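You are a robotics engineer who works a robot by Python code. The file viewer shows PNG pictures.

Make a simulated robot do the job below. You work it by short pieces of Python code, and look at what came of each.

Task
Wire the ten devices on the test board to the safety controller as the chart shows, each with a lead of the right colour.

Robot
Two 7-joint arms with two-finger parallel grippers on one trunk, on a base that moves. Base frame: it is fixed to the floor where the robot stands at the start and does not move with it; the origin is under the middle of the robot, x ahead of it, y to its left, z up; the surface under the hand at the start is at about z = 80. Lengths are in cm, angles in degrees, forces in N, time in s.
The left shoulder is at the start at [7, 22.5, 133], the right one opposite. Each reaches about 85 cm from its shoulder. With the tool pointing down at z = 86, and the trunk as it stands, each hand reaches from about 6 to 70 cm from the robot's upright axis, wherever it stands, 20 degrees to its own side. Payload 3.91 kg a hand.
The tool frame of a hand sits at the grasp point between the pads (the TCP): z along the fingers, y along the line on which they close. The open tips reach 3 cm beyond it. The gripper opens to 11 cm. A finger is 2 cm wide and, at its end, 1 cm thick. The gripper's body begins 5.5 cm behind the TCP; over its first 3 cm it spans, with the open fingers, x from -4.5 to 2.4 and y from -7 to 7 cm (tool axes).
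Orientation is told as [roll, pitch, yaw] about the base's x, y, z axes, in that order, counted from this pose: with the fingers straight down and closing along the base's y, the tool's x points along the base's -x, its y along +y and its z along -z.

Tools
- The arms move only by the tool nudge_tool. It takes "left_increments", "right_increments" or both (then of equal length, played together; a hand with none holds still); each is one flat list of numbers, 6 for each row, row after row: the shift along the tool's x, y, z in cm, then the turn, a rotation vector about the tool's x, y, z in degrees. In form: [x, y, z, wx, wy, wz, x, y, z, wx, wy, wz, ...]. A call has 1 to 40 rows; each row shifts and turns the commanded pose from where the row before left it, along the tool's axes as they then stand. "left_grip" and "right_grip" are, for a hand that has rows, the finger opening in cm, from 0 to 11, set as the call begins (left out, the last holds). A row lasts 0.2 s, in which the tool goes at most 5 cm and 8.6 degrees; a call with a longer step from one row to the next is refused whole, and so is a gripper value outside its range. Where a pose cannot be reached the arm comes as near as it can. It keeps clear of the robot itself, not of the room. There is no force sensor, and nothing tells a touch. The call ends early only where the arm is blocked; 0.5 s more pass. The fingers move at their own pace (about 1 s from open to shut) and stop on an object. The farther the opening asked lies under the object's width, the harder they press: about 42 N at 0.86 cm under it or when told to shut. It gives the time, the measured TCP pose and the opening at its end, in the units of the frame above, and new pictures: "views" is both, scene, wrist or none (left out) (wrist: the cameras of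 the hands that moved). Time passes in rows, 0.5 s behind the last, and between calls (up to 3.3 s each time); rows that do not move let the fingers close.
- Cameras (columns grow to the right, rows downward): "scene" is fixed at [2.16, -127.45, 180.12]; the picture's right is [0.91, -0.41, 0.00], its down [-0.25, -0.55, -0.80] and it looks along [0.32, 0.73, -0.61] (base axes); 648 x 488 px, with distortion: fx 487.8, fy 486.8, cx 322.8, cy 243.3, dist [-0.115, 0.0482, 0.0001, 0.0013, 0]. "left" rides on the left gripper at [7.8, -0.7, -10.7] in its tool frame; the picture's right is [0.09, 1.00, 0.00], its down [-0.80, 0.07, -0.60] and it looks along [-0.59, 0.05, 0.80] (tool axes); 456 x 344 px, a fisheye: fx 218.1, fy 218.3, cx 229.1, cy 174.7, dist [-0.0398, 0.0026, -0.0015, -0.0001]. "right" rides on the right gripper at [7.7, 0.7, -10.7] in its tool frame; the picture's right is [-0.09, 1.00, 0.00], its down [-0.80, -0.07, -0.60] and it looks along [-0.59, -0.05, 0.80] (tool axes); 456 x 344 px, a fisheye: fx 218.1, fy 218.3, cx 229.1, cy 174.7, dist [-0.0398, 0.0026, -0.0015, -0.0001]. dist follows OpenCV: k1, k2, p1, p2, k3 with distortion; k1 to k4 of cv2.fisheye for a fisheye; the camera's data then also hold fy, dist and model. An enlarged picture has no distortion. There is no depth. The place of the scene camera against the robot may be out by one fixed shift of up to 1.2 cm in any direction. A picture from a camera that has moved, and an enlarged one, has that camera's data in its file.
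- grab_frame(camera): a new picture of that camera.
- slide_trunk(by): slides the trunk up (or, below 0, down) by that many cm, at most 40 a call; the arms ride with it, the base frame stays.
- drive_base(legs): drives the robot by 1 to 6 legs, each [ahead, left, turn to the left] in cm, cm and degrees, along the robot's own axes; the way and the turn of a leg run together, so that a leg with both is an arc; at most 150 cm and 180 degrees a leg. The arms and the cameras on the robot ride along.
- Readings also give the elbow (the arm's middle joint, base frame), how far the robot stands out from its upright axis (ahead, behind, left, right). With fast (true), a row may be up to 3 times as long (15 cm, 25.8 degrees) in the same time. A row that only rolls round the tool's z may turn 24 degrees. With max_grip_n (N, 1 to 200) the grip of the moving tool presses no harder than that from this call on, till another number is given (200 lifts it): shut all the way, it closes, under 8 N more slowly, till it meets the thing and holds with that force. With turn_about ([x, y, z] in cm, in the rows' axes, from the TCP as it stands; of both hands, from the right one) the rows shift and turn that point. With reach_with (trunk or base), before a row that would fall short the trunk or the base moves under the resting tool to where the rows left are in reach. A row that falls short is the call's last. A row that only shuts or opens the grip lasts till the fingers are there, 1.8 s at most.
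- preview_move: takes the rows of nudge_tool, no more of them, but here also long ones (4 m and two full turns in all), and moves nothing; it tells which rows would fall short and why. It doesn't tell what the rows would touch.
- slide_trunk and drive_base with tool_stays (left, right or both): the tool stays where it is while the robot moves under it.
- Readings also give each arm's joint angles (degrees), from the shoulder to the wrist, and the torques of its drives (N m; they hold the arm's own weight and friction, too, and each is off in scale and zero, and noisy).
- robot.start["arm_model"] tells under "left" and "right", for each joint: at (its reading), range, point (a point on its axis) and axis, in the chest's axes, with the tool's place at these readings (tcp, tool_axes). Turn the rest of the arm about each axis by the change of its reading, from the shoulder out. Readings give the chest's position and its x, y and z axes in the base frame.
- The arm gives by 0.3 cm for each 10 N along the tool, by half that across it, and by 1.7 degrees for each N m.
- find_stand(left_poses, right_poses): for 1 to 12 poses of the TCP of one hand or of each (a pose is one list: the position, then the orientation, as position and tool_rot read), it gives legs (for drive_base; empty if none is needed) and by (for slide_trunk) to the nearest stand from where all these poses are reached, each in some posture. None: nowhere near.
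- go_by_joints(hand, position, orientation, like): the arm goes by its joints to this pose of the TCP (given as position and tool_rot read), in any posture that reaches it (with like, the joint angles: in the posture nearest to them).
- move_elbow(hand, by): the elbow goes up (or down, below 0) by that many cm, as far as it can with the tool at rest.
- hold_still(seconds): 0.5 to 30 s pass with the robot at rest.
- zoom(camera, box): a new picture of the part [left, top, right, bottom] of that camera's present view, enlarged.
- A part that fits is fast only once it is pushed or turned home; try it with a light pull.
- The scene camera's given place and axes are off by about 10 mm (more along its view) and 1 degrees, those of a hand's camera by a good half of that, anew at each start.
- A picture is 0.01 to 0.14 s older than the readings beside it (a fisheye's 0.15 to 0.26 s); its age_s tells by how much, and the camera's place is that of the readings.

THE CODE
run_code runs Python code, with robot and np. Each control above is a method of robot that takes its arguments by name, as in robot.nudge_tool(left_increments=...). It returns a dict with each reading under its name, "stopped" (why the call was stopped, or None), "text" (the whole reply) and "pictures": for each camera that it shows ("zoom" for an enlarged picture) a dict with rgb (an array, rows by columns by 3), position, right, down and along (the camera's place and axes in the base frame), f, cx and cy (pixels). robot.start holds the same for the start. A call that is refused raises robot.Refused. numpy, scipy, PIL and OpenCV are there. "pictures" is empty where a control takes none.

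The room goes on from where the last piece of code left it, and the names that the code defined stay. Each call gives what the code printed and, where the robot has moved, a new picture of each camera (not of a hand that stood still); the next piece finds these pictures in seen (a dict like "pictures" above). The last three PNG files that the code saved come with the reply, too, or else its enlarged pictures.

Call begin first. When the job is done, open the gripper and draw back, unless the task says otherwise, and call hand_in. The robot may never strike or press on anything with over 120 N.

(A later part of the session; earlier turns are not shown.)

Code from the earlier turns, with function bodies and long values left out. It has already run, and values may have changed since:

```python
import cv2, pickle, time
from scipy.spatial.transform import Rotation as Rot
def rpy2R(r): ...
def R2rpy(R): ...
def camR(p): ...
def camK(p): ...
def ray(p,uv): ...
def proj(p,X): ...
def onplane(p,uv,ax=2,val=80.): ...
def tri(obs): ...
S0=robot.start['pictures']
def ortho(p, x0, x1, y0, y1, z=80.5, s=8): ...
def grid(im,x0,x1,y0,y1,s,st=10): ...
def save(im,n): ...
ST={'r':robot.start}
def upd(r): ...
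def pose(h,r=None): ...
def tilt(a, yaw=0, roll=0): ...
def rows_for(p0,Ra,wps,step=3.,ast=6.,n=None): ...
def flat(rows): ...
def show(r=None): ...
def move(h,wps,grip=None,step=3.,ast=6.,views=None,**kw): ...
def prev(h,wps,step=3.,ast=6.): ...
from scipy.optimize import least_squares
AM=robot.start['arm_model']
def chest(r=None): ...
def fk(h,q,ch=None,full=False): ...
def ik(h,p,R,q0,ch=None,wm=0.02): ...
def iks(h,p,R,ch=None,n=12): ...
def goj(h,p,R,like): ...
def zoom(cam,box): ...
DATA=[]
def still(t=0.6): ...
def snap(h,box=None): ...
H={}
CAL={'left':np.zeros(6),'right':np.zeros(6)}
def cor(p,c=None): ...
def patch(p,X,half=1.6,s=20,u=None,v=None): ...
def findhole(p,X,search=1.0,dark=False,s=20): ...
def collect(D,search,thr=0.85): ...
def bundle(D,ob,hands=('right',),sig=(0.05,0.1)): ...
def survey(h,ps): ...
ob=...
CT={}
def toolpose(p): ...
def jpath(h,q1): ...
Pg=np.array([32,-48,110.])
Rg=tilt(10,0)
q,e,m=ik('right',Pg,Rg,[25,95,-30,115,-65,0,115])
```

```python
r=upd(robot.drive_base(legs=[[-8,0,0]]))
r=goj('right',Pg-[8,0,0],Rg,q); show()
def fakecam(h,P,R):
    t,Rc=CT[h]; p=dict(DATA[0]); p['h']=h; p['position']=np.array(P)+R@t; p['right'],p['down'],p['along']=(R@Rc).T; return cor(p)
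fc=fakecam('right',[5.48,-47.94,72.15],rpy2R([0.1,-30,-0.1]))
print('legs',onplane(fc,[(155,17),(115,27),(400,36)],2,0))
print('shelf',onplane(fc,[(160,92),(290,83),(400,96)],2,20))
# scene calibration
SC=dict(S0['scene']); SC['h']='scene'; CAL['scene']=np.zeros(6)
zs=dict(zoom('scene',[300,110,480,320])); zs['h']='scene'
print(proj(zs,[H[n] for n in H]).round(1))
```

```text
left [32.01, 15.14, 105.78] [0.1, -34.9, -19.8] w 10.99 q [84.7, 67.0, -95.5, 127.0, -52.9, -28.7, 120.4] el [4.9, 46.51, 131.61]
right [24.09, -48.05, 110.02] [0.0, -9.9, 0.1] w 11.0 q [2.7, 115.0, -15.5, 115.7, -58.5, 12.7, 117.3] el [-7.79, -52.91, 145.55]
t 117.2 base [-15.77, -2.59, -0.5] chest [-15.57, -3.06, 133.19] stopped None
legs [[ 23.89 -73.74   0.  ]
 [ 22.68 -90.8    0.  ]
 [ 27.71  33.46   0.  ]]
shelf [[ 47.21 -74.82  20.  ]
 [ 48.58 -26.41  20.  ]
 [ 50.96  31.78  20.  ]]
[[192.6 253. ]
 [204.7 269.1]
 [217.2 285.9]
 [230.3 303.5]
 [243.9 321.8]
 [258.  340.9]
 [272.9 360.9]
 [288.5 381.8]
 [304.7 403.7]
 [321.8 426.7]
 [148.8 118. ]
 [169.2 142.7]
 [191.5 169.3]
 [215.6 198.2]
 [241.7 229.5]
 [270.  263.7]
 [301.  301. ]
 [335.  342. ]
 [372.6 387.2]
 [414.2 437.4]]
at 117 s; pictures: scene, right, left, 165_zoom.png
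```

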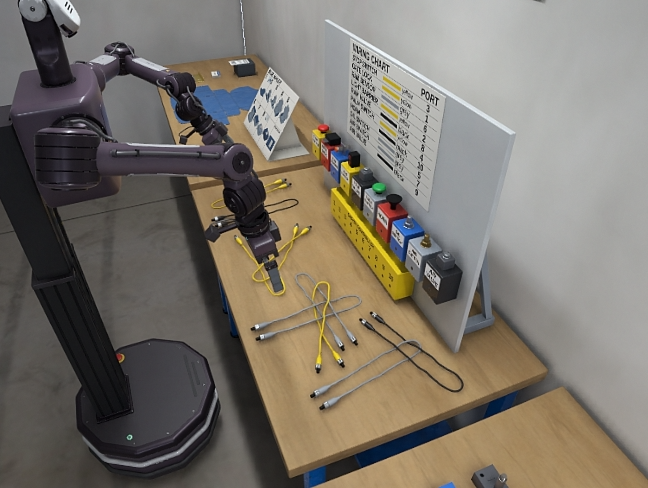

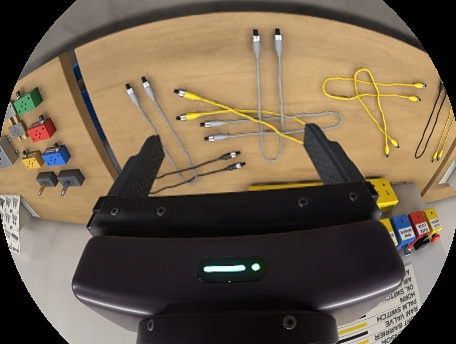

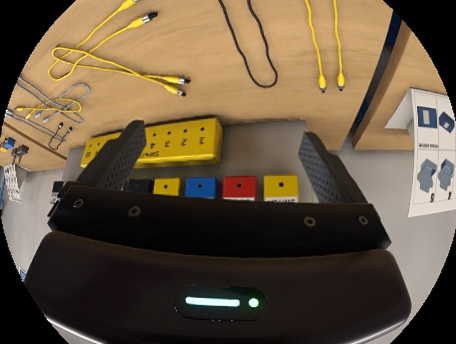

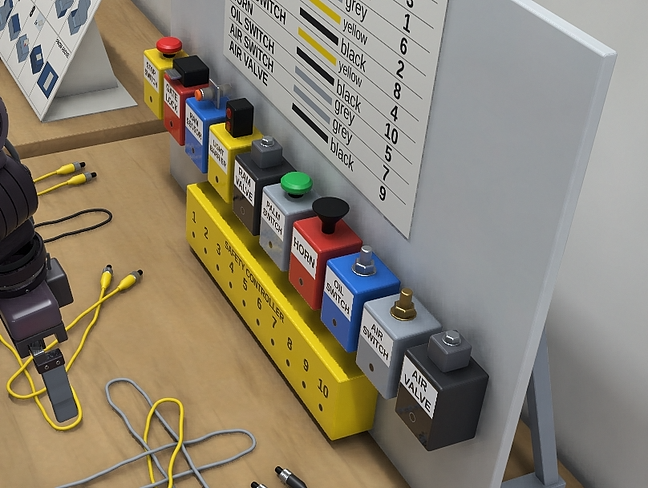

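```python
def fitscene(obs):
    def f(c): return np.r_[np.concatenate([(proj(cor(p,c),X)[0]-uv)*487/p['f']/0.3 for p,X,uv in obs]),c[:3]/1.0,c[3:]/1.0]
    s=least_squares(f,CAL['scene'],loss='soft_l1'); CAL['scene']=s.x; print(s.x,np.abs(s.fun[:-6]).max()*.3)
so=[(zs,H['p1'],(193,234)),(zs,H['p10'],(320,407)),(zs,H['AIRV'],(412,417)),(zs,H['AIRS'],(371,367)),(zs,H['OIL'],(334,322))]
fitscene(so)
so=[]
for n in H:
    o=findhole(cor(zs),H[n],1.0,n in('RAMV','AIRV'))
    if o and o[1]>0.7: so.append((zs,H[n],o[2]))
print(len(so)); fitscene(so)
R1=dict(seen['right']); R1['h']='right'; R1=cor(R1); L1=dict(seen['left']); L1['h']='left'; L1=cor(L1)
for z in (79,80,81):
    a=ortho(R1,15,65,-80,0,z,8); b=ortho(cor(SC),15,65,-80,0,z,8)
    save(grid((a//2+b//2),15,65,-80,0,8),'ov%d.png'%z)
```

```text
[ 0.2   0.87 -0.22 -0.7  -0.06 -0.4 ] 0.09861101984645833
20
[ 0.2   1.1  -0.28 -0.61 -0.06 -0.49] 0.10309859642874179
at 117 s; pictures: ov79.png, ov80.png, ov81.png
```

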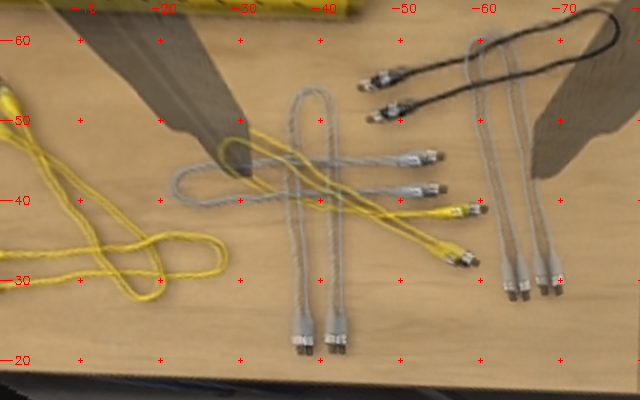

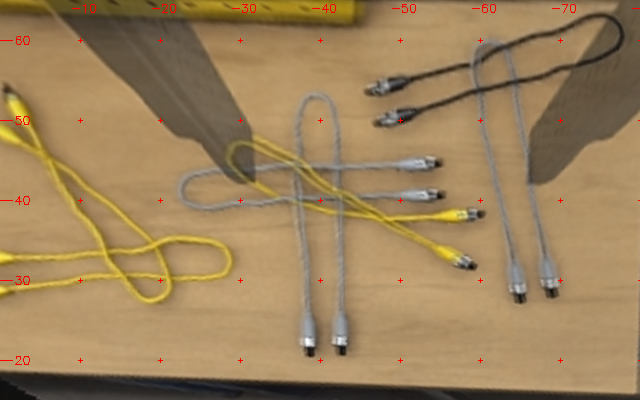

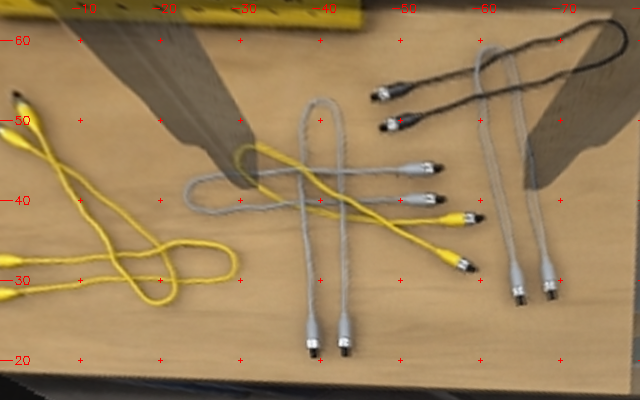

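```python
def drive_to(x,y,hd=0,**kw):
    bx,by,bh=ST['r']['robot x, y, heading']; a=np.radians(bh); d=np.array([x-bx,y-by])
    legs=[[float(d[0]*np.cos(a)+d[1]*np.sin(a)),float(-d[0]*np.sin(a)+d[1]*np.cos(a)),0.]]
    if abs(hd-bh)>1.5: legs.append([0,0,float(hd-bh)])
    r=upd(robot.drive_base(legs=legs,**kw))
    if r['stopped']: print('STOPPED',r['stopped'])
    return r
r=move('left',[([20,22,106],tilt(5,-20))])
r=move('right',[([20,-52,112],tilt(10,45))]); show()
drive_to(-12,-40); drive_to(6,-40); show()
```

```text
left [19.82, 21.98, 106.05] [-0.1, -5.3, -20.0] w 10.99 q [95.3, 71.7, -98.3, 133.3, -82.5, -4.6, 131.6] el [2.82, 47.21, 134.3]
right [20.0, -52.03, 111.88] [0.2, -10.1, 45.0] w 11.0 q [10.3, 125.2, -32.2, 112.3, -48.5, 29.5, 65.4] el [-10.53, -50.66, 149.98]
t 120.9 base [-15.77, -2.59, -0.5] chest [-15.61, -3.08, 133.58] stopped None
left [42.11, -15.24, 106.07] [0.1, -5.2, -20.2] w 10.99 q [95.3, 71.7, -98.3, 133.4, -82.5, -4.6, 131.7] el [24.96, 10.22, 134.31]
right [41.79, -89.22, 111.84] [0.2, -10.2, 44.5] w 11.0 q [10.5, 125.2, -32.4, 112.4, -48.5, 29.4, 65.5] el [11.53, -87.54, 149.93]
t 126.4 base [6.12, -39.77, -0.8] chest [6.62, -40.13, 133.57] stopped None
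at 126 s; pictures: scene, right, left
```

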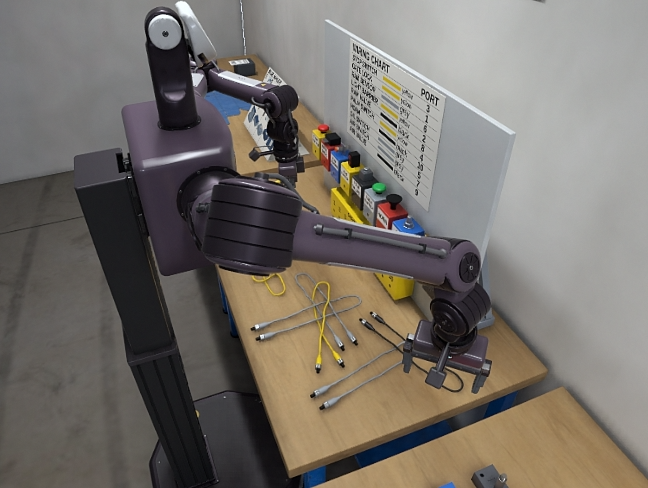

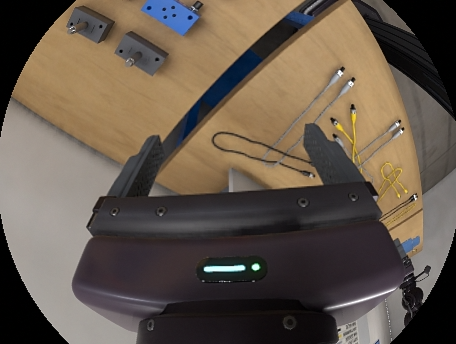

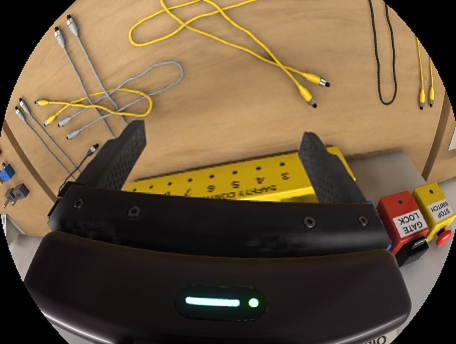

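```python
for w in [[([60,-84,108],tilt(20,70)),([72,-78,104],tilt(35,85))],[([60,-84,104],tilt(20,70)),([72,-76,100],tilt(40,80))]]:
    print(prev('right',w))
    q,e,m=ik('right',np.array(w[-1][0],float),w[-1][1],ST['r']['right_joint angles']); print(q,e,m,fk('right',q,None,True)[2][3:6])
print(onplane(cor(SC),[(457,352),(548,370),(291,472),(562,387),(493,322),(487,313)],2,80))
```

```text
right hand would fall short: row 10, 11, 12 (row 10: joint 1 at its end (1 is at the shoulder); short by 0.6 cm and 1.0 degrees; another posture of the arm reaches the last pose; with reach_with the robot looks for a place from which the rows are in reach)
[-66.   142.79  11.81  60.74  10.02  58.99  75.74] 5.802094916522235 1.0954579465760617e-09 [array([ 35.62, -80.47, 141.68]), array([ 59.19, -86.29, 126.61]), array([ 65.71, -86.48, 122.9 ])]
right hand would fall short: row 10, 11, 12 (row 10: joint 1 at its end (1 is at the shoulder); short by 2.9 cm and 4.0 degrees; another posture of the arm reaches the last pose; with reach_with the robot looks for a place from which the rows are in reach)
[  82.22   30.34 -134.4    22.46  -16.79   75.05   53.74] 0.005487182206088946 12.598419823757894 [array([ 38.99, -76.63, 128.66]), array([ 64.48, -85.  , 118.79]), array([ 69.88, -88.03, 114.56])]
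[[ 67.45 -67.68  80.  ]
 [ 85.45 -82.37  80.  ]
 [ 16.2  -80.64  80.  ]
 [ 84.92 -87.89  80.  ]
 [ 83.12 -62.99  80.  ]
 [ 83.79 -59.47  80.  ]]
at 126 s; pictures: scene
```

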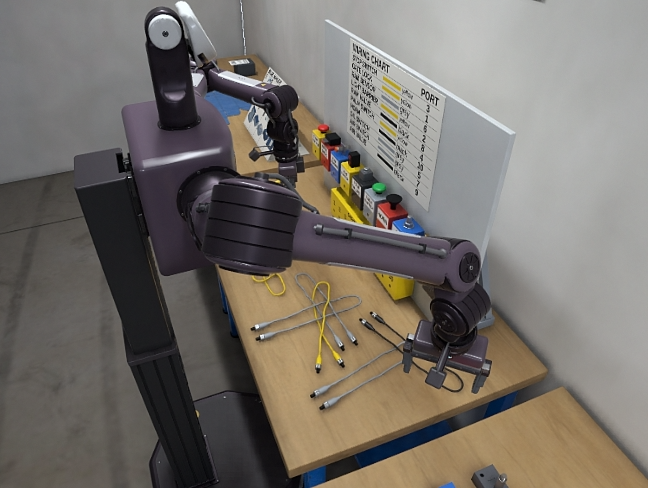

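```python
r=move('left',[([34,-12,106],tilt(5,-20))])
drive_to(12,-40)
r=upd(robot.move_elbow(hand='right',by=-25)); show()
for w in [[([60,-84,108],tilt(20,70)),([73,-78,104],tilt(35,85))]]:
    print(prev('right',w))
    q,e,m=ik('right',np.array(w[-1][0],float),w[-1][1],ST['r']['right_joint angles']); print(q,e,m,fk('right',q,None,True)[2][3:6])
```

```text
left [41.72, -12.77, 105.98] [-0.4, -4.8, -20.1] w 10.99 q [95.8, 85.6, -100.7, 143.6, -82.6, -6.4, 127.8] el [23.77, 12.11, 134.02]
right [47.67, -89.42, 111.78] [0.2, -10.0, 44.6] w 11.0 q [56.7, 101.8, -54.7, 107.2, -82.3, 13.1, 53.6] el [15.12, -92.33, 137.38]
t 130.7 base [11.84, -40.25, -0.6] chest [12.3, -40.28, 134.02] stopped None
right hand would fall short: row 10 (row 10: joint 1 at its end (1 is at the shoulder); short by 2.6 cm and 4.0 degrees; another posture of the arm reaches the last pose; with reach_with the robot looks for a place from which the rows are in reach)
[  93.12   37.27 -129.82   36.64  -54.28   65.38   19.53] 0.0029000538662561763 17.18289648960058 [array([ 43.3 , -79.78, 134.19]), array([ 70.08, -85.2 , 125.81]), array([ 72.05, -88.86, 119.56])]
at 131 s; pictures: scene, right, left
```

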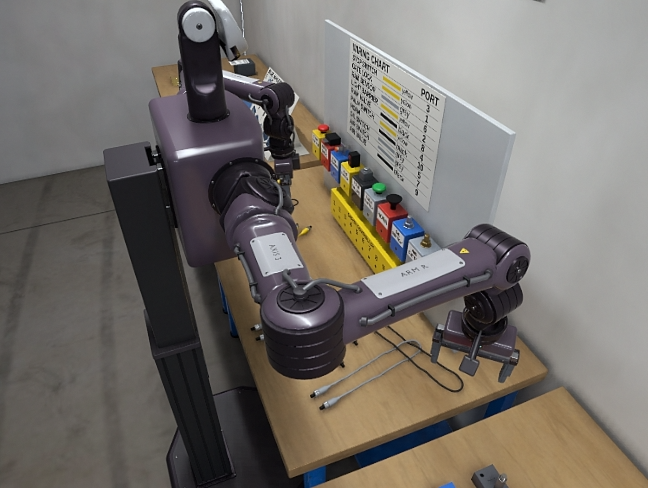

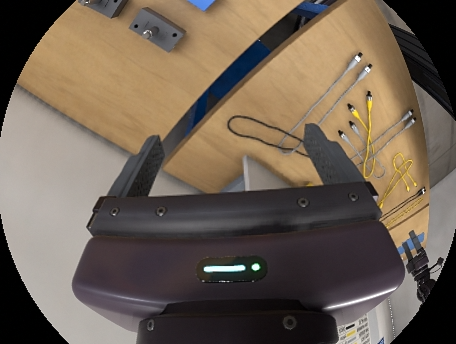

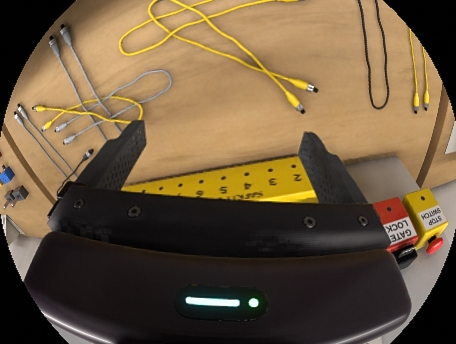

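```python
r=move('right',[([52,-86,100],tilt(25,60))]); show()
r=upd(robot.move_elbow(hand='right',by=-12)); show()
w=[([62,-82,102],tilt(30,75)),([73,-78,102],tilt(38,85))]
print(prev('right',w))
```

```text
left [41.72, -12.76, 106.0] [-0.4, -4.8, -20.1] w 10.99 q [95.8, 85.6, -100.7, 143.7, -82.7, -6.4, 127.9] el [23.77, 12.11, 134.02]
right [52.03, -85.92, 100.19] [0.2, -25.0, 60.1] w 11.0 q [47.8, 93.0, -67.6, 96.8, -55.6, 20.4, 36.1] el [19.34, -92.77, 134.47]
t 132.9 base [11.84, -40.25, -0.6] chest [12.32, -40.26, 134.01] stopped None
left [41.79, -12.56, 105.72] [-0.4, -4.8, -20.1] w 10.99 q [101.9, 85.7, -103.9, 144.5, -84.2, -3.8, 128.8] el [23.54, 12.13, 132.99]
right [51.99, -85.92, 99.9] [0.2, -24.9, 60.0] w 11.0 q [105.4, 93.9, -120.1, 96.7, -61.8, 18.4, 34.1] el [18.26, -92.67, 131.96]
t 135.9 base [11.84, -40.25, -0.6] chest [12.24, -40.36, 132.75] stopped None
every row is in reach
at 136 s; pictures: scene, right
```

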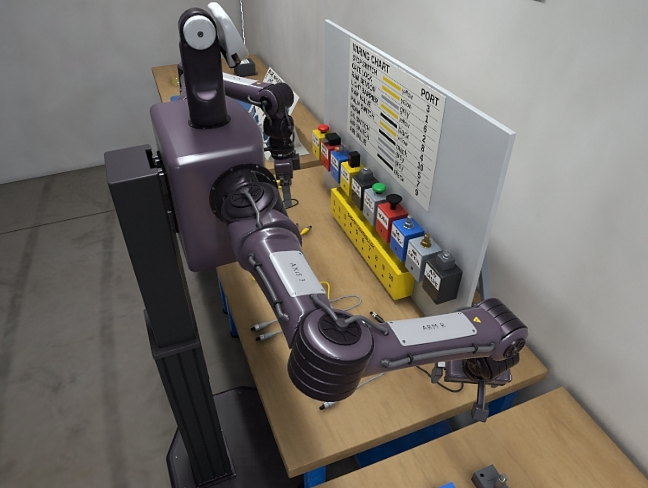

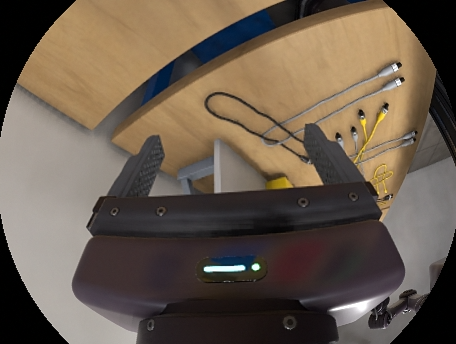

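```python
RET=[cor(snap('right'))]
r=move('right',w[:1],step=2.5); still(); RET.append(cor(snap('right')))
r=move('right',w[1:],step=2.5); still(); RET.append(cor(snap('right'))); show()
zr=cor(snap('right',[160,60,310,200]))
def up(p,g=1.0):
    return np.clip(255*(p['rgb']/255.)**g,0,255).astype(np.uint8)
save(up(zr,0.7),'zr.png'); save(RET[1]['rgb'],'r1.png')
```

```text
left [41.7, -12.7, 105.73] [-0.4, -4.8, -20.1] w 10.99 q [104.7, 85.9, -106.5, 144.9, -84.1, -3.7, 129.0] el [23.46, 12.1, 133.42]
right [73.09, -78.01, 102.08] [0.0, -38.2, 85.1] w 11.0 q [92.4, 39.4, -129.1, 38.6, -50.5, 66.8, 21.6] el [42.81, -80.9, 132.65]
t 141.0 base [11.84, -40.25, -0.6] chest [12.4, -40.27, 132.68] stopped None
at 141 s; pictures: scene, right, zr.png, r1.png
```

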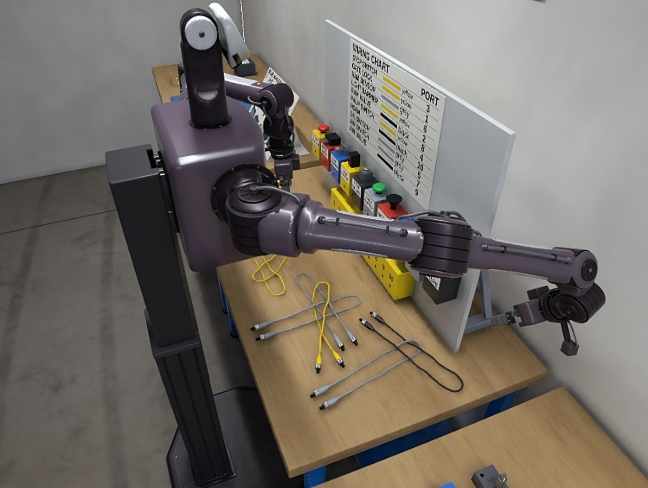

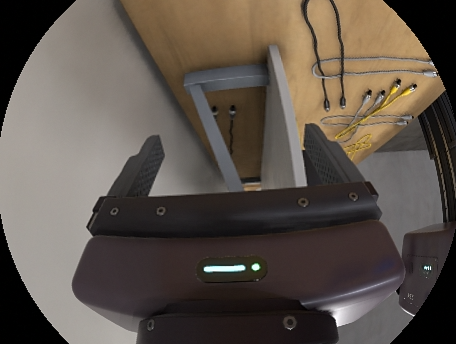

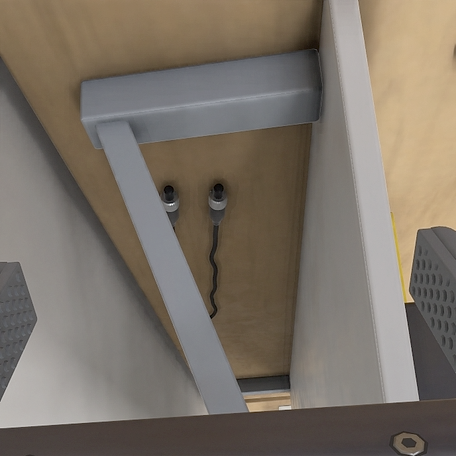

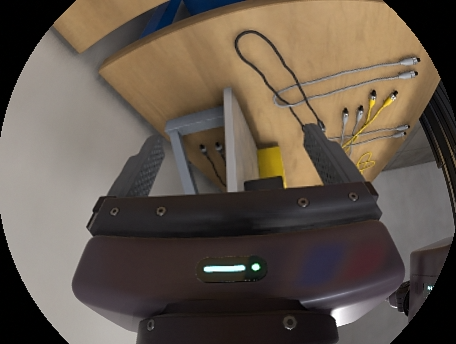

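```python
print('tips',onplane(zr,[(219,189),(169,191)],2,80.8),'nuts',onplane(zr,[(218,203),(171,204)],2,80.8))
print('tips r1',onplane(RET[1],[(217,143),(202,146)],2,80.8))
print('foot top corners',tri([(zr,(82,116)),(RET[1],(166,131))]),'foot bottom near',onplane(zr,[(81,84),(318,48)],2,80))
print('foot top z=83',onplane(zr,[(82,116),(100,148),(320,120),(322,82)],2,83))
print('board bottom back',onplane(zr,[(322,25),(300,250),(290,375)],2,80),'edge',onplane(RET[2],[(269,46),(277,45)],2,80))
print('table back',onplane(zr,[(0,55),(100,210),(195,390)],2,80))
for yy in (-60,-61.5,-63):
    print('strut',yy,onplane(zr,[(96,122),(130,121),(210,414),(247,412)],1,yy))
print('strut by r1', onplane(RET[1],[(170,133),(179,133),(186,193),(196,193)],1,-62.5))
c0=cor(SC); print('scene strut',onplane(c0,[(485,315),(491,315),(481,270),(487,270)],1,-62.5))
print('board top',onplane(c0,[(511,133),(516,131)],1,-67.7))
```

```text
tips [[ 75.35 -51.16  80.8 ]
 [ 79.34 -51.84  80.8 ]] nuts [[ 75.72 -49.1   80.8 ]
 [ 79.6  -49.91  80.8 ]]
tips r1 [[ 75.34 -51.53  80.8 ]
 [ 79.29 -51.75  80.8 ]]
foot top corners (array([ 82.21, -63.34,  82.41]), [0.08655949987722948, 0.0865594998772329]) foot bottom near [[ 82.29 -63.4   80.  ]
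 [ 67.78 -63.13  80.  ]]
foot top z=83 [[ 81.92 -64.16  83.  ]
 [ 81.89 -61.1   83.  ]
 [ 67.88 -60.63  83.  ]
 [ 67.89 -63.84  83.  ]]
board bottom back [[ 67.61 -64.72  80.  ]
 [ 68.73 -36.69  80.  ]
 [ 70.5   18.69  80.  ]] edge [[ 67.4  -67.41  80.  ]
 [ 66.13 -67.53  80.  ]]
table back [[ 85.96 -66.49  80.  ]
 [ 86.06 -49.17  80.  ]
 [ 90.81  24.68  80.  ]]
strut -60 [[ 82.54 -60.    80.07]
 [ 80.16 -60.    80.41]
 [ 75.87 -60.   100.69]
 [ 73.76 -60.   100.75]]
strut -61.5 [[ 82.   -61.5   81.33]
 [ 79.74 -61.5   81.66]
 [ 75.65 -61.5  100.96]
 [ 73.65 -61.5  101.01]]
strut -63 [[ 81.47 -63.    82.59]
 [ 79.32 -63.    82.9 ]
 [ 75.44 -63.   101.23]
 [ 73.54 -63.   101.28]]
strut by r1 [[ 81.66 -62.5   82.68]
 [ 79.34 -62.5   83.38]
 [ 77.   -62.5   96.54]
 [ 75.01 -62.5   96.82]]
scene strut [[ 79.66 -62.5   83.82]
 [ 82.01 -62.5   82.82]
 [ 73.48 -62.5  102.22]
 [ 75.52 -62.5  101.51]]
board top [[ 66.32 -67.7  142.  ]
 [ 67.46 -67.7  142.21]]
at 141 s; pictures: none, as the robot has not moved
```

```python
def armpts(h,q=None,ch=None):
    q=ST['r'][h+'_joint angles'] if q is None else q
    P,T,pts=fk(h,q,ch,True); return P,T,pts
def boxedges(P,T,xr,yr,zr_):
    import itertools
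    V=[P+T@np.array(v) for v in itertools.product(xr,yr,zr_)]
    return [(V[i],V[j]) for i in range(8) for j in range(i+1,8) if bin(i^j).count('1')==1]
def drawseg(im,p,segs,col=(0,255,0),sc=1):
    for a,b in segs:
        u=proj(p,np.linspace(a,b,8))*sc+(sc-1)/2; cv2.polylines(im,[np.round(u*16).astype(np.int32)],False,col,1,cv2.LINE_AA,4)
za=dict(zoom('scene',[400,200,620,370])); za['h']='scene'; za=cor(za)
im=cv2.resize(up(za,0.7),None,fx=2,fy=2,interpolation=cv2.INTER_CUBIC)
P,T,pts=armpts('right'); P0,T0=pose('right'); off=P0-P; pts=[x+off for x in pts]
drawseg(im,za,[(pts[i],pts[i+1]) for i in range(2,6)]+[(pts[6],P0)],(255,0,0),2)
drawseg(im,za,boxedges(P0,T0,(-4.5,2.4),(-7,7),(-8.5,-5.5)),(0,255,0),2)
for x in pts[3:]:
    u=proj(za,x)[0]*2; cv2.circle(im,tuple(int(v) for v in u),int(4*za['f']*2/((x-za['position'])@za['along'])),(0,255,255),1)
save(im,'arm.png')
zc=dict(zoom('scene',[80,0,400,488])); zc['h']='scene'; zc=cor(zc)
im=cv2.resize(up(zc,0.7),None,fx=2,fy=2,interpolation=cv2.INTER_CUBIC); c,C=chest()
drawseg(im,zc,boxedges(c,C,(-8,13),(-12,12),(-28,8)),(0,255,0),2); b=np.array(ST['r']['robot x, y, heading']); 
drawseg(im,zc,boxedges(np.array([b[0],b[1],0]),C,(-20,-10),(-5,5),(25,80)),(255,0,0),2)
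save(im,'body.png')
```

```text
at 141 s; pictures: arm.png, body.png
```

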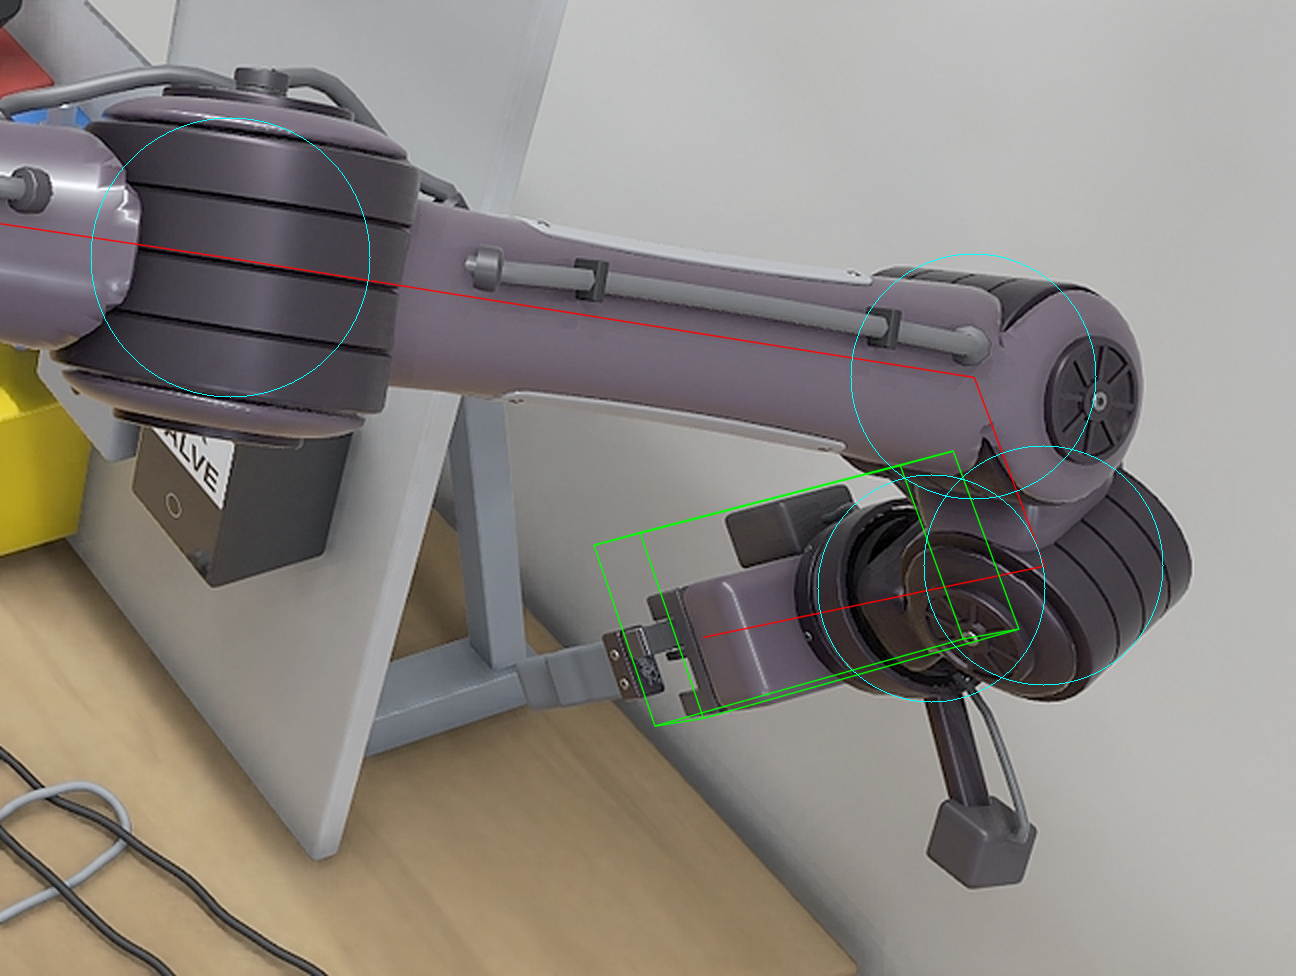

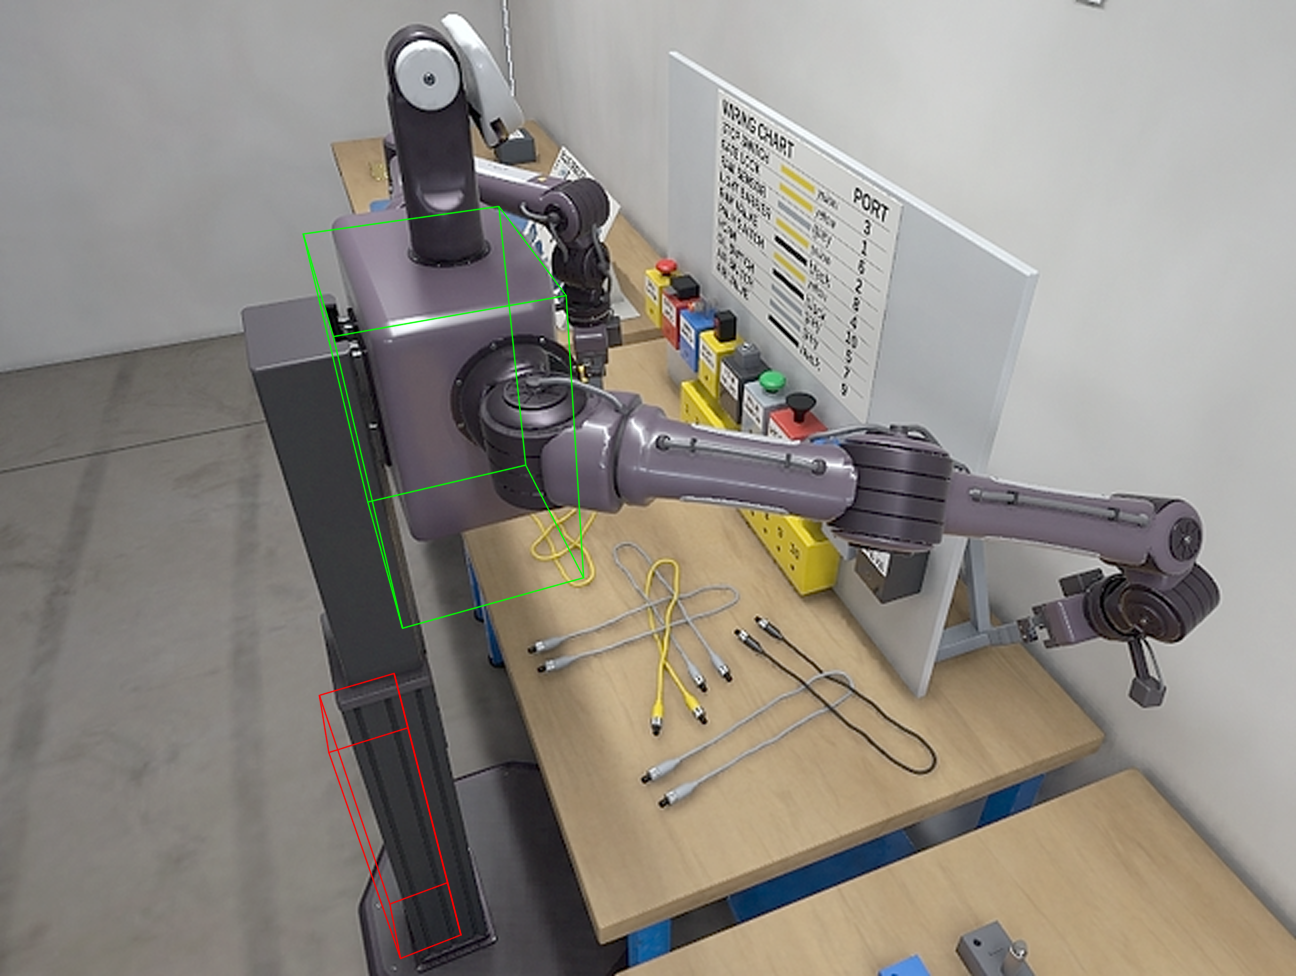

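```python
def rodr(a,t):
    K=np.array([[0,-a[2],a[1]],[a[2],0,-a[0]],[-a[1],a[0],0]]); return np.eye(3)+np.sin(t)*K+(1-np.cos(t))*K@K
AX={h:np.array(AM[h]['axis'])/np.linalg.norm(AM[h]['axis'],axis=1)[:,None] for h in AM}; PT={h:np.array(AM[h]['point']) for h in AM}
def fk2(h,q,c,C):
    m=AM[h]; R=C.copy(); t=c.copy(); pts=[];axs=[]
    for i in range(7):
        a=AX[h][i]; p=PT[h][i]; pts.append(R@p+t); axs.append(R@a)
        Ri=rodr(a,np.radians(q[i]-m['at'][i])); t=R@(p-Ri@p)+t; R=R@Ri
    return R@np.array(m['tcp'])+t+C@[0.4,-0.1,-0.2],R@np.array(m['tool_axes']).T,pts,axs
def toolspheres(w=3.0):
    S=[]
    for s in(-1,1):
        for z in np.arange(2.3,-5.6,-1.3): S.append([0,s*(w/2+0.6),z,1.0 if z>-1 else 1.3])
    for y in np.linspace(-5.6,5.6,8):
        for x in(-1.1,1.1):
            for z in(-6.8,-8.8,-10.5): S.append([x,y,z,1.55])
    for y in(-1,1):
        for z in(-7,-9): S.append([-3.3,y,z,1.5])
    S+=[[0,0,-13,4.1],[5,0.5,-12.3,1.2],[8.3,0.7,-11.6,2.1]]
    return np.array(S)
TS=toolspheres()
def spheres(h,q,c,C,ts=None):
    ts=TS if ts is None else ts
    P,T,pts,axs=fk2(h,q,c,C); S=[np.c_[P+ts[:,:3]@T.T,ts[:,3]]]; L=[]
    for i,r,hl in((5,3.7,1.6),(4,3.7,1.6),(3,5.2,1.5)):
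        for s in(-1,1): L.append(np.r_[pts[i]+s*hl*axs[i],r])
    for s in np.linspace(.15,.9,9): L.append(np.r_[pts[3]*(1-s)+pts[4]*s,3.4])
    for s in np.linspace(.1,.9,7): L.append(np.r_[pts[1]*(1-s)+pts[3]*s,4.3])
    return np.vstack(S+[np.array(L)]),P,T,pts
BA=np.radians(-2.05); RB=np.array([[np.cos(BA),-np.sin(BA),0],[np.sin(BA),np.cos(BA),0],[0,0,1]]); OB=np.array([67.6,-62,0])
def sdbox(X,lo,hi):
    d=np.maximum(np.array(lo)-X,X-np.array(hi)); return np.linalg.norm(np.maximum(d,0),axis=1)+np.minimum(d.max(1),0)
def sdseg(X,a,b):
    a=np.array(a);v=np.array(b)-a; t=np.clip((X-a)@v/(v@v),0,1); return np.linalg.norm(X-a-t[:,None]*v,axis=1)
WALL=19.2
def clear(S):
    X=(S[:,:3]-OB)@RB; r=S[:,3]
    return {'board':sdbox(X,(-1.3,-5.6,70),(0,86,142.2))-r,'dev':sdbox(X,(-7.3,-1.6,96),(-1,82,111))-r,'foot':sdbox(X,(0,-1.3,70),(14.7,2.1,82.6))-r,
     'strut':sdseg(X,(12.9,0.4,82.4),(1.0,0.4,119.5))-1.3-r,'wall':WALL-X[:,0]-r,'table':np.where(np.arange(len(r))<14,9,X[:,2]-80-r)}
def basechest(bx,by,hd,z):
    C=rodr([0,0,1],np.radians(hd)); return np.array([bx,by,z])+C@[0.55,-0.3,0],C
def cost(x,G,h='right',want=1.5,pr=False):
    q=x[:7]; c,C=basechest(*x[7:]); S,P,T,pts=spheres(h,q,c,C); cl=clear(S)
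    a=np.radians(x[9]); colx=x[7]+max(-6*np.cos(a)+6.5*np.sin(a),-6*np.cos(a)-6.5*np.sin(a))
    if pr: print({k:round(float(v.min()),1) for k,v in cl.items()},'z',T[:,2],'y',T[:,1],'x',T[:,0],'err',(P+2.2*T[:,2]-G),'col',round(colx,1))
    rg=np.array(AM[h]['range'])
    return np.r_[3*(P+2.2*T[:,2]-G),10*max(abs(T[2,1])-0.12,0),10*max(abs(T[1,1])-0.7,0),np.concatenate([np.maximum(want-v,0) for v in cl.values()]),3*max(colx-15.3,0),0.2*np.maximum(6-np.minimum(q-rg[:,0],rg[:,1]-q),0),0.002*(x[10]-125)]
rg=np.array(AM['right']['range']); lo=np.r_[rg[:,0],0,-44,-10,103]; hi=np.r_[rg[:,1],19,-20,60,144]
rs=np.random.RandomState(1); res=[]; t0=time.time()
for G in (np.array([79.45,-50.3,80.9]),np.array([75.5,-49.7,80.9])):
    for i in range(14):
        x0=np.r_[rs.uniform([40,20,-140,20,-60,-60,-170],[110,90,-60,80,60,90,170]),17,-43,25,115]
        s=least_squares(cost,x0,bounds=(lo,hi),args=(G,),max_nfev=60); res.append((s.cost,s.x,G))
res.sort(key=lambda o:o[0]); print(time.time()-t0)
for cst,x,G in res[:8]: print(round(cst,2),G,x.round(0)); cost(x,G,pr=True)
```

```text
12.875282049179077
8.24 [ 75.5 -49.7  80.9] [ 69.  59. -74.  77. -80.  25.   5.  18. -44.  23. 114.]
{'board': 0.2, 'dev': 3.8, 'foot': 3.0, 'strut': -0.5, 'wall': 0.6, 'table': 5.5} z [-0.29  0.49 -0.82] y [-0.82 -0.56 -0.05] x [ 0.49 -0.66 -0.57] err [0.13 0.1  0.13] col 15.5
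8.24 [ 75.5 -49.7  80.9] [ 69.  59. -74.  77. -80.  25.   5.  18. -44.  23. 114.]
{'board': 0.2, 'dev': 3.8, 'foot': 3.0, 'strut': -0.5, 'wall': 0.6, 'table': 5.5} z [-0.29  0.49 -0.82] y [-0.82 -0.56 -0.05] x [ 0.49 -0.66 -0.57] err [0.13 0.1  0.13] col 15.5
8.24 [ 75.5 -49.7  80.9] [ 69.  59. -74.  77. -80.  25.   5.  18. -44.  23. 114.]
{'board': 0.2, 'dev': 3.8, 'foot': 3.0, 'strut': -0.5, 'wall': 0.6, 'table': 5.5} z [-0.29  0.49 -0.82] y [-0.82 -0.56 -0.05] x [ 0.49 -0.66 -0.57] err [0.13 0.1  0.13] col 15.5
10.15 [ 79.45 -50.3   80.9 ] [ 56.  54. -54.  78. -80.   3.   8.  19. -44.  21. 116.]
{'board': -0.1, 'dev': 3.8, 'foot': 4.2, 'strut': -0.9, 'wall': -0.0, 'table': 6.2} z [-0.07  0.45 -0.89] y [-0.88 -0.45 -0.15] x [ 0.47 -0.78 -0.42] err [-0.25  0.09  0.11] col 15.5
11.33 [ 79.45 -50.3   80.9 ] [  54.   53.  -52.   78.  -80.    2. -118.   19.  -44.   20.  116.]
{'board': -0.0, 'dev': 3.8, 'foot': 4.4, 'strut': -1.2, 'wall': 0.0, 'table': 5.7} z [-0.06  0.45 -0.89] y [ 0.89 -0.38 -0.25] x [0.45 0.81 0.38] err [-0.22 -0.01  0.15] col 15.5
20.31 [ 75.5 -49.7  80.9] [  9.  27.  16.  58. -78. -14. 144.  18. -44.  26. 132.]
{'board': -0.1, 'dev': 2.5, 'foot': 0.6, 'strut': -2.1, 'wall': 4.9, 'table': 2.5} z [ 0.06  0.77 -0.63] y [0.93 0.19 0.32] x [-0.36  0.61  0.71] err [ 0.08  0.4  -0.05] col 15.3
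21.49 [ 75.5 -49.7  80.9] [ 16.  41. -22.  66. -62.   7. -16.  19. -44.  19. 131.]
{'board': -0.1, 'dev': 2.6, 'foot': -0.1, 'strut': -2.2, 'wall': 4.8, 'table': 1.5} z [ 0.06  0.76 -0.64] y [-0.94 -0.18 -0.3 ] x [ 0.34 -0.62 -0.71] err [ 0.04  0.15 -0.09] col 15.3
21.55 [ 75.5 -49.7  80.9] [ 14.  45. -22.  69. -60.  10. -13.  19. -44.  21. 130.]
{'board': -0.1, 'dev': 2.7, 'foot': -0.1, 'strut': -2.2, 'wall': 4.8, 'table': 1.5} z [ 0.06  0.76 -0.64] y [-0.94 -0.17 -0.3 ] x [ 0.34 -0.62 -0.71] err [ 0.09  0.17 -0.06] col 15.3
at 141 s; pictures: none, as the robot has not moved
```

```python
import os
print(sorted(os.listdir('.'))[:50])
def sweep(pa,pb,ctr,axis,vals,half=6,s=3,hp=6):
    out=[]
    e=np.eye(3); u,v=[e[i] for i in range(3) if i!=axis]
    for val in vals:
        c=np.array(ctr,float); c[axis]=val
        ims=[]
        for p in(pa,pb):
            g=patch(p,c,half,s,u,v)[0].astype(np.float32).mean(2); g=cv2.GaussianBlur(g,(0,0),1.0)-cv2.GaussianBlur(g,(0,0),hp); ims.append((g-g.mean())/g.std())
        out.append((ims[0]*ims[1]).mean())
    return np.array(out)
vals=np.arange(84,94,0.5)
for ctr in ([0,-78,100],[0,-70,108],[0,-85,92]):
    print(ctr,sweep(RET[1],RET[2],ctr,0,vals))
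save(np.hstack([cv2.normalize(patch(p,np.array([88,-75,100.]),25,8)[0].mean(2).clip(120,200),None,0,255,cv2.NORM_MINMAX).astype(np.uint8) for p in RET[1:]]),'wall.png')
save(np.hstack([DATA[i]['rgb'] for i in (2,4,5,6)]),'signs.png')
```

```text
['.link', '.mark', '.new', '.shown', 'arm.png', 'body.png', 'm.png', 'now.json', 'o_right.png', 'o_scene.png', 'ob.png', 'ov79.png', 'ov80.png', 'ov81.png', 'pics', 'printed.txt', 'r1.png', 'u.png', 'zb.png', 'zr.png']
[0, -78, 100] [ 0.45  0.43  0.41  0.37  0.34  0.33  0.33  0.34  0.36  0.38  0.41  0.42  0.33  0.11 -0.12 -0.06  0.27  0.76  0.75  0.15]
[0, -70, 108] [-0.08 -0.19  0.02  0.31  0.35  0.38  0.48  0.57  0.6   0.61  0.6   0.61  0.61  0.61  0.63  0.63  0.61  0.57  0.5   0.44]
[0, -85, 92] [-0.06 -0.07 -0.08 -0.07 -0.09 -0.06 -0.09 -0.1  -0.09 -0.12 -0.11 -0.11 -0.14 -0.12 -0.16 -0.17 -0.17 -0.16 -0.2  -0.17]
at 141 s; pictures: wall.png, signs.png
```

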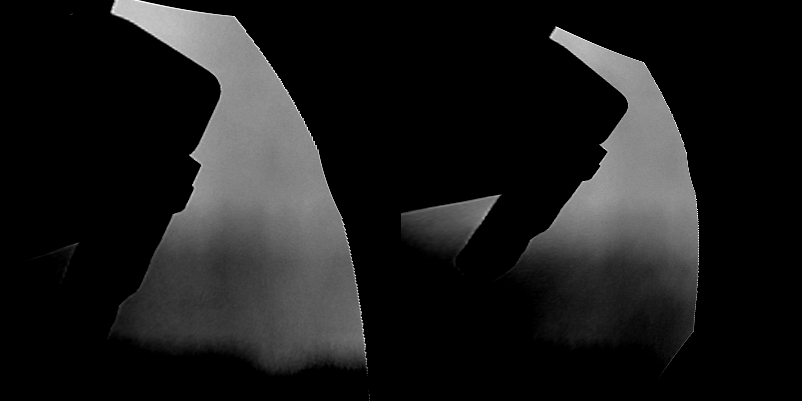

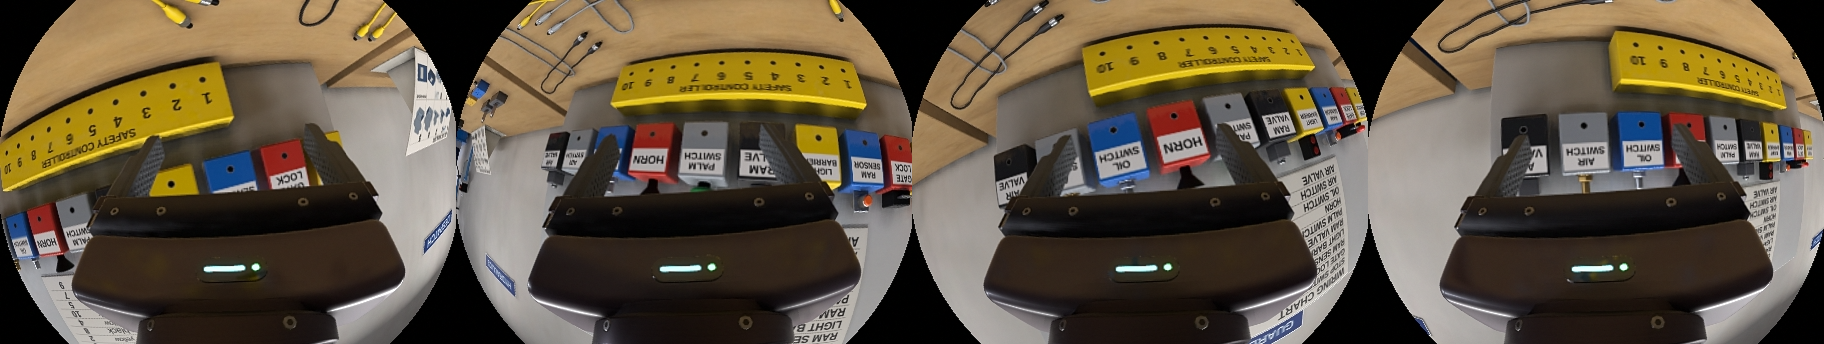

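```python
def now_clear(h='right'):
    c,C=chest(); S,P,T,pts=spheres(h,ST['r'][h+'_joint angles'],c,C); S[:,:3]+=pose(h)[0]-P
    return {k:(round(float(v.min()),1),int(v.argmin())) for k,v in clear(S).items()}
w=[([73,-80,102],tilt(10,88))]
print(prev('right',w)); r=move('right',w,step=2,ast=5); still(); show(); print(now_clear())
RET.append(cor(snap('right')))
zw=cor(snap('right',[110,0,260,110])); save(up(zw,0.5),'zw.png')
zw2=cor(snap('right',[300,0,456,200])); save(up(zw2,0.5),'zw2.png')
```

```text
every row is in reach
left [41.59, -12.7, 105.74] [-0.4, -4.8, -20.1] w 10.99 q [103.8, 85.9, -105.6, 144.9, -84.1, -3.8, 128.9] el [23.46, 12.1, 133.42]
right [72.8, -80.08, 101.96] [-0.1, -10.1, 88.1] w 11.0 q [98.7, 36.3, -128.4, 46.2, -66.0, 37.2, 16.0] el [43.62, -79.6, 135.27]
t 143.9 base [11.84, -40.25, -0.6] chest [12.41, -40.24, 132.7] stopped None
{'board': (7.7, 71), 'dev': (13.9, 64), 'foot': (22.5, 7), 'strut': (13.4, 64), 'wall': (6.3, 17), 'table': (9.0, 0)}
at 144 s; pictures: scene, right, zw.png, zw2.png
```

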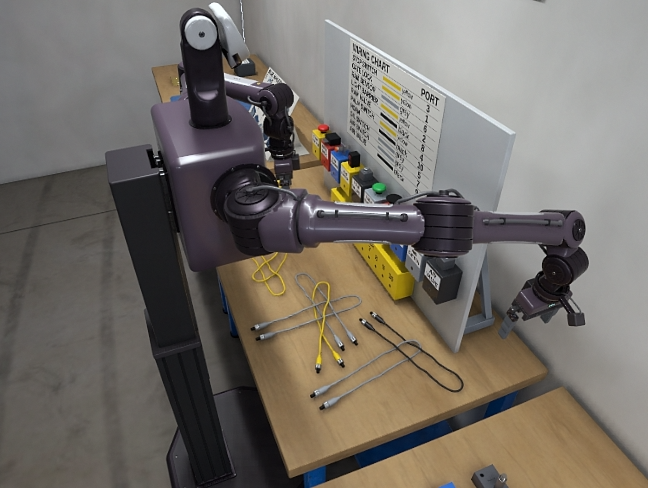

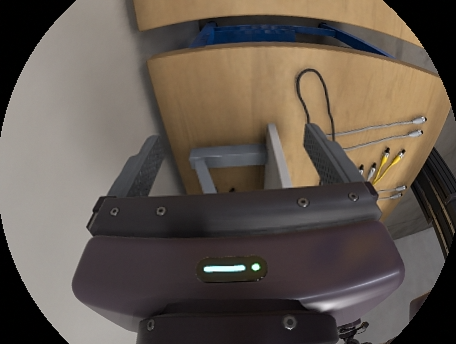

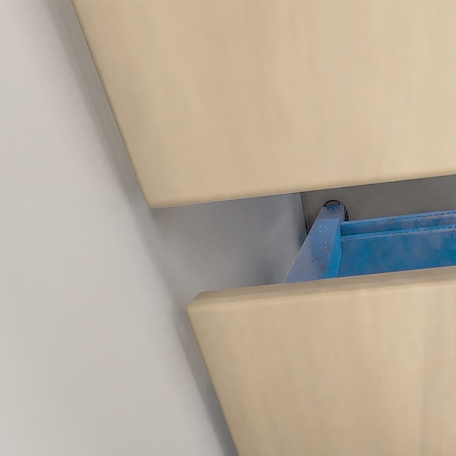

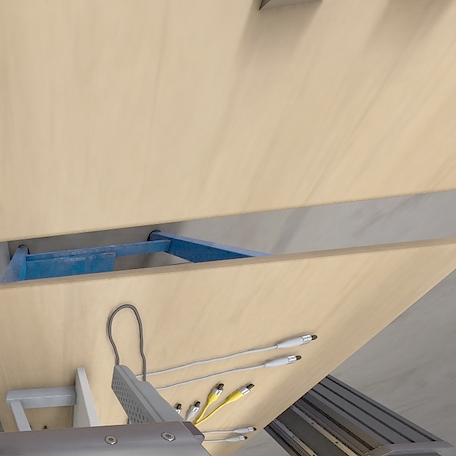

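```python
print('wall foot',onplane(zw,[(301,195),(305,225)],2,0),'rear leg',onplane(zw,[(333,210)],2,0),'table corner',onplane(zw,[(187,306),(150,207)],2,80))
print('legs',onplane(zw2,[(22,249),(156,236)],2,0))
for zz in (15,20,25,30): print(zz,'shelf front',onplane(zw2,[(115,255)],2,zz),onplane(fc,[(160,92)],2,zz))
print('table front',onplane(zw2,[(455,279),(330,374),(250,436)],2,80))
zc=dict(zoom('scene',[130,300,310,488])); zc['h']='scene'; zc=cor(zc); save(up(zc,0.5),'zc.png')
zl=cor(snap('left',[0,0,200,200])); save(up(zl,0.5),'zl.png')
save(up(S0['right'],0.6),'s0r.png')
```

```text
wall foot [[ 86.65 -80.35   0.  ]
 [ 86.99 -75.66   0.  ]] rear leg [[ 80.74 -77.32   0.  ]] table corner [[ 85.13 -82.55  80.  ]
 [ 85.01 -87.62  80.  ]]
legs [[ 80.88 -77.42   0.  ]
 [ 22.86 -74.73   0.  ]]
15 shelf front [[ 43.8  -72.92  15.  ]] [[ 51.85 -77.16  15.  ]]
20 shelf front [[ 45.26 -73.79  20.  ]] [[ 47.21 -74.82  20.  ]]
25 shelf front [[ 46.71 -74.66  25.  ]] [[ 42.56 -72.48  25.  ]]
30 shelf front [[ 48.17 -75.53  30.  ]] [[ 37.92 -70.14  30.  ]]
table front [[ 14.12 -75.65  80.  ]
 [ 15.98 -59.48  80.  ]
 [ 17.95 -38.26  80.  ]]
at 144 s; pictures: zc.png, zl.png, s0r.png
```

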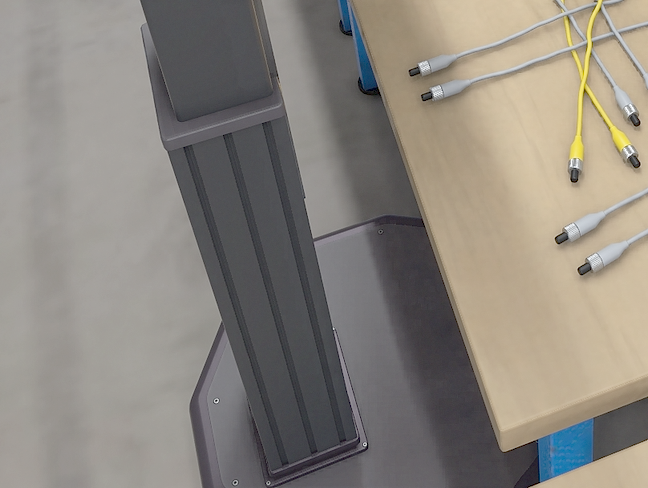

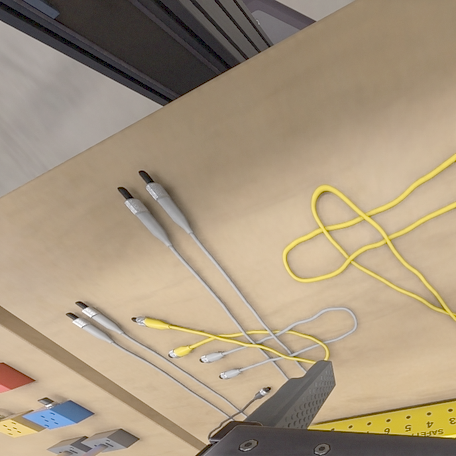

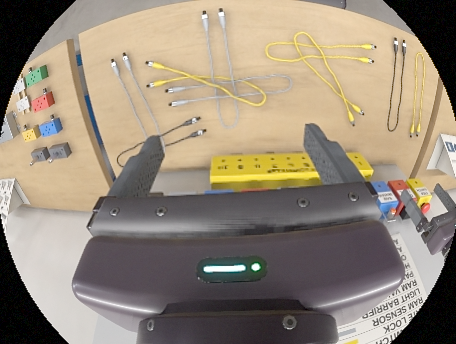

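```python
crop=S0['scene']['rgb'][230:290,75:155]
save(cv2.resize(np.clip(255*(crop/255.)**0.5,0,255).astype(np.uint8),None,fx=10,fy=10,interpolation=cv2.INTER_CUBIC),'c1.png')
crop=S0['scene']['rgb'][310:470,105:265]
save(cv2.resize(np.clip(255*(crop/255.)**0.5,0,255).astype(np.uint8),None,fx=5,fy=5,interpolation=cv2.INTER_CUBIC),'c2.png')
```

```text
at 144 s; pictures: c1.png, c2.png
```

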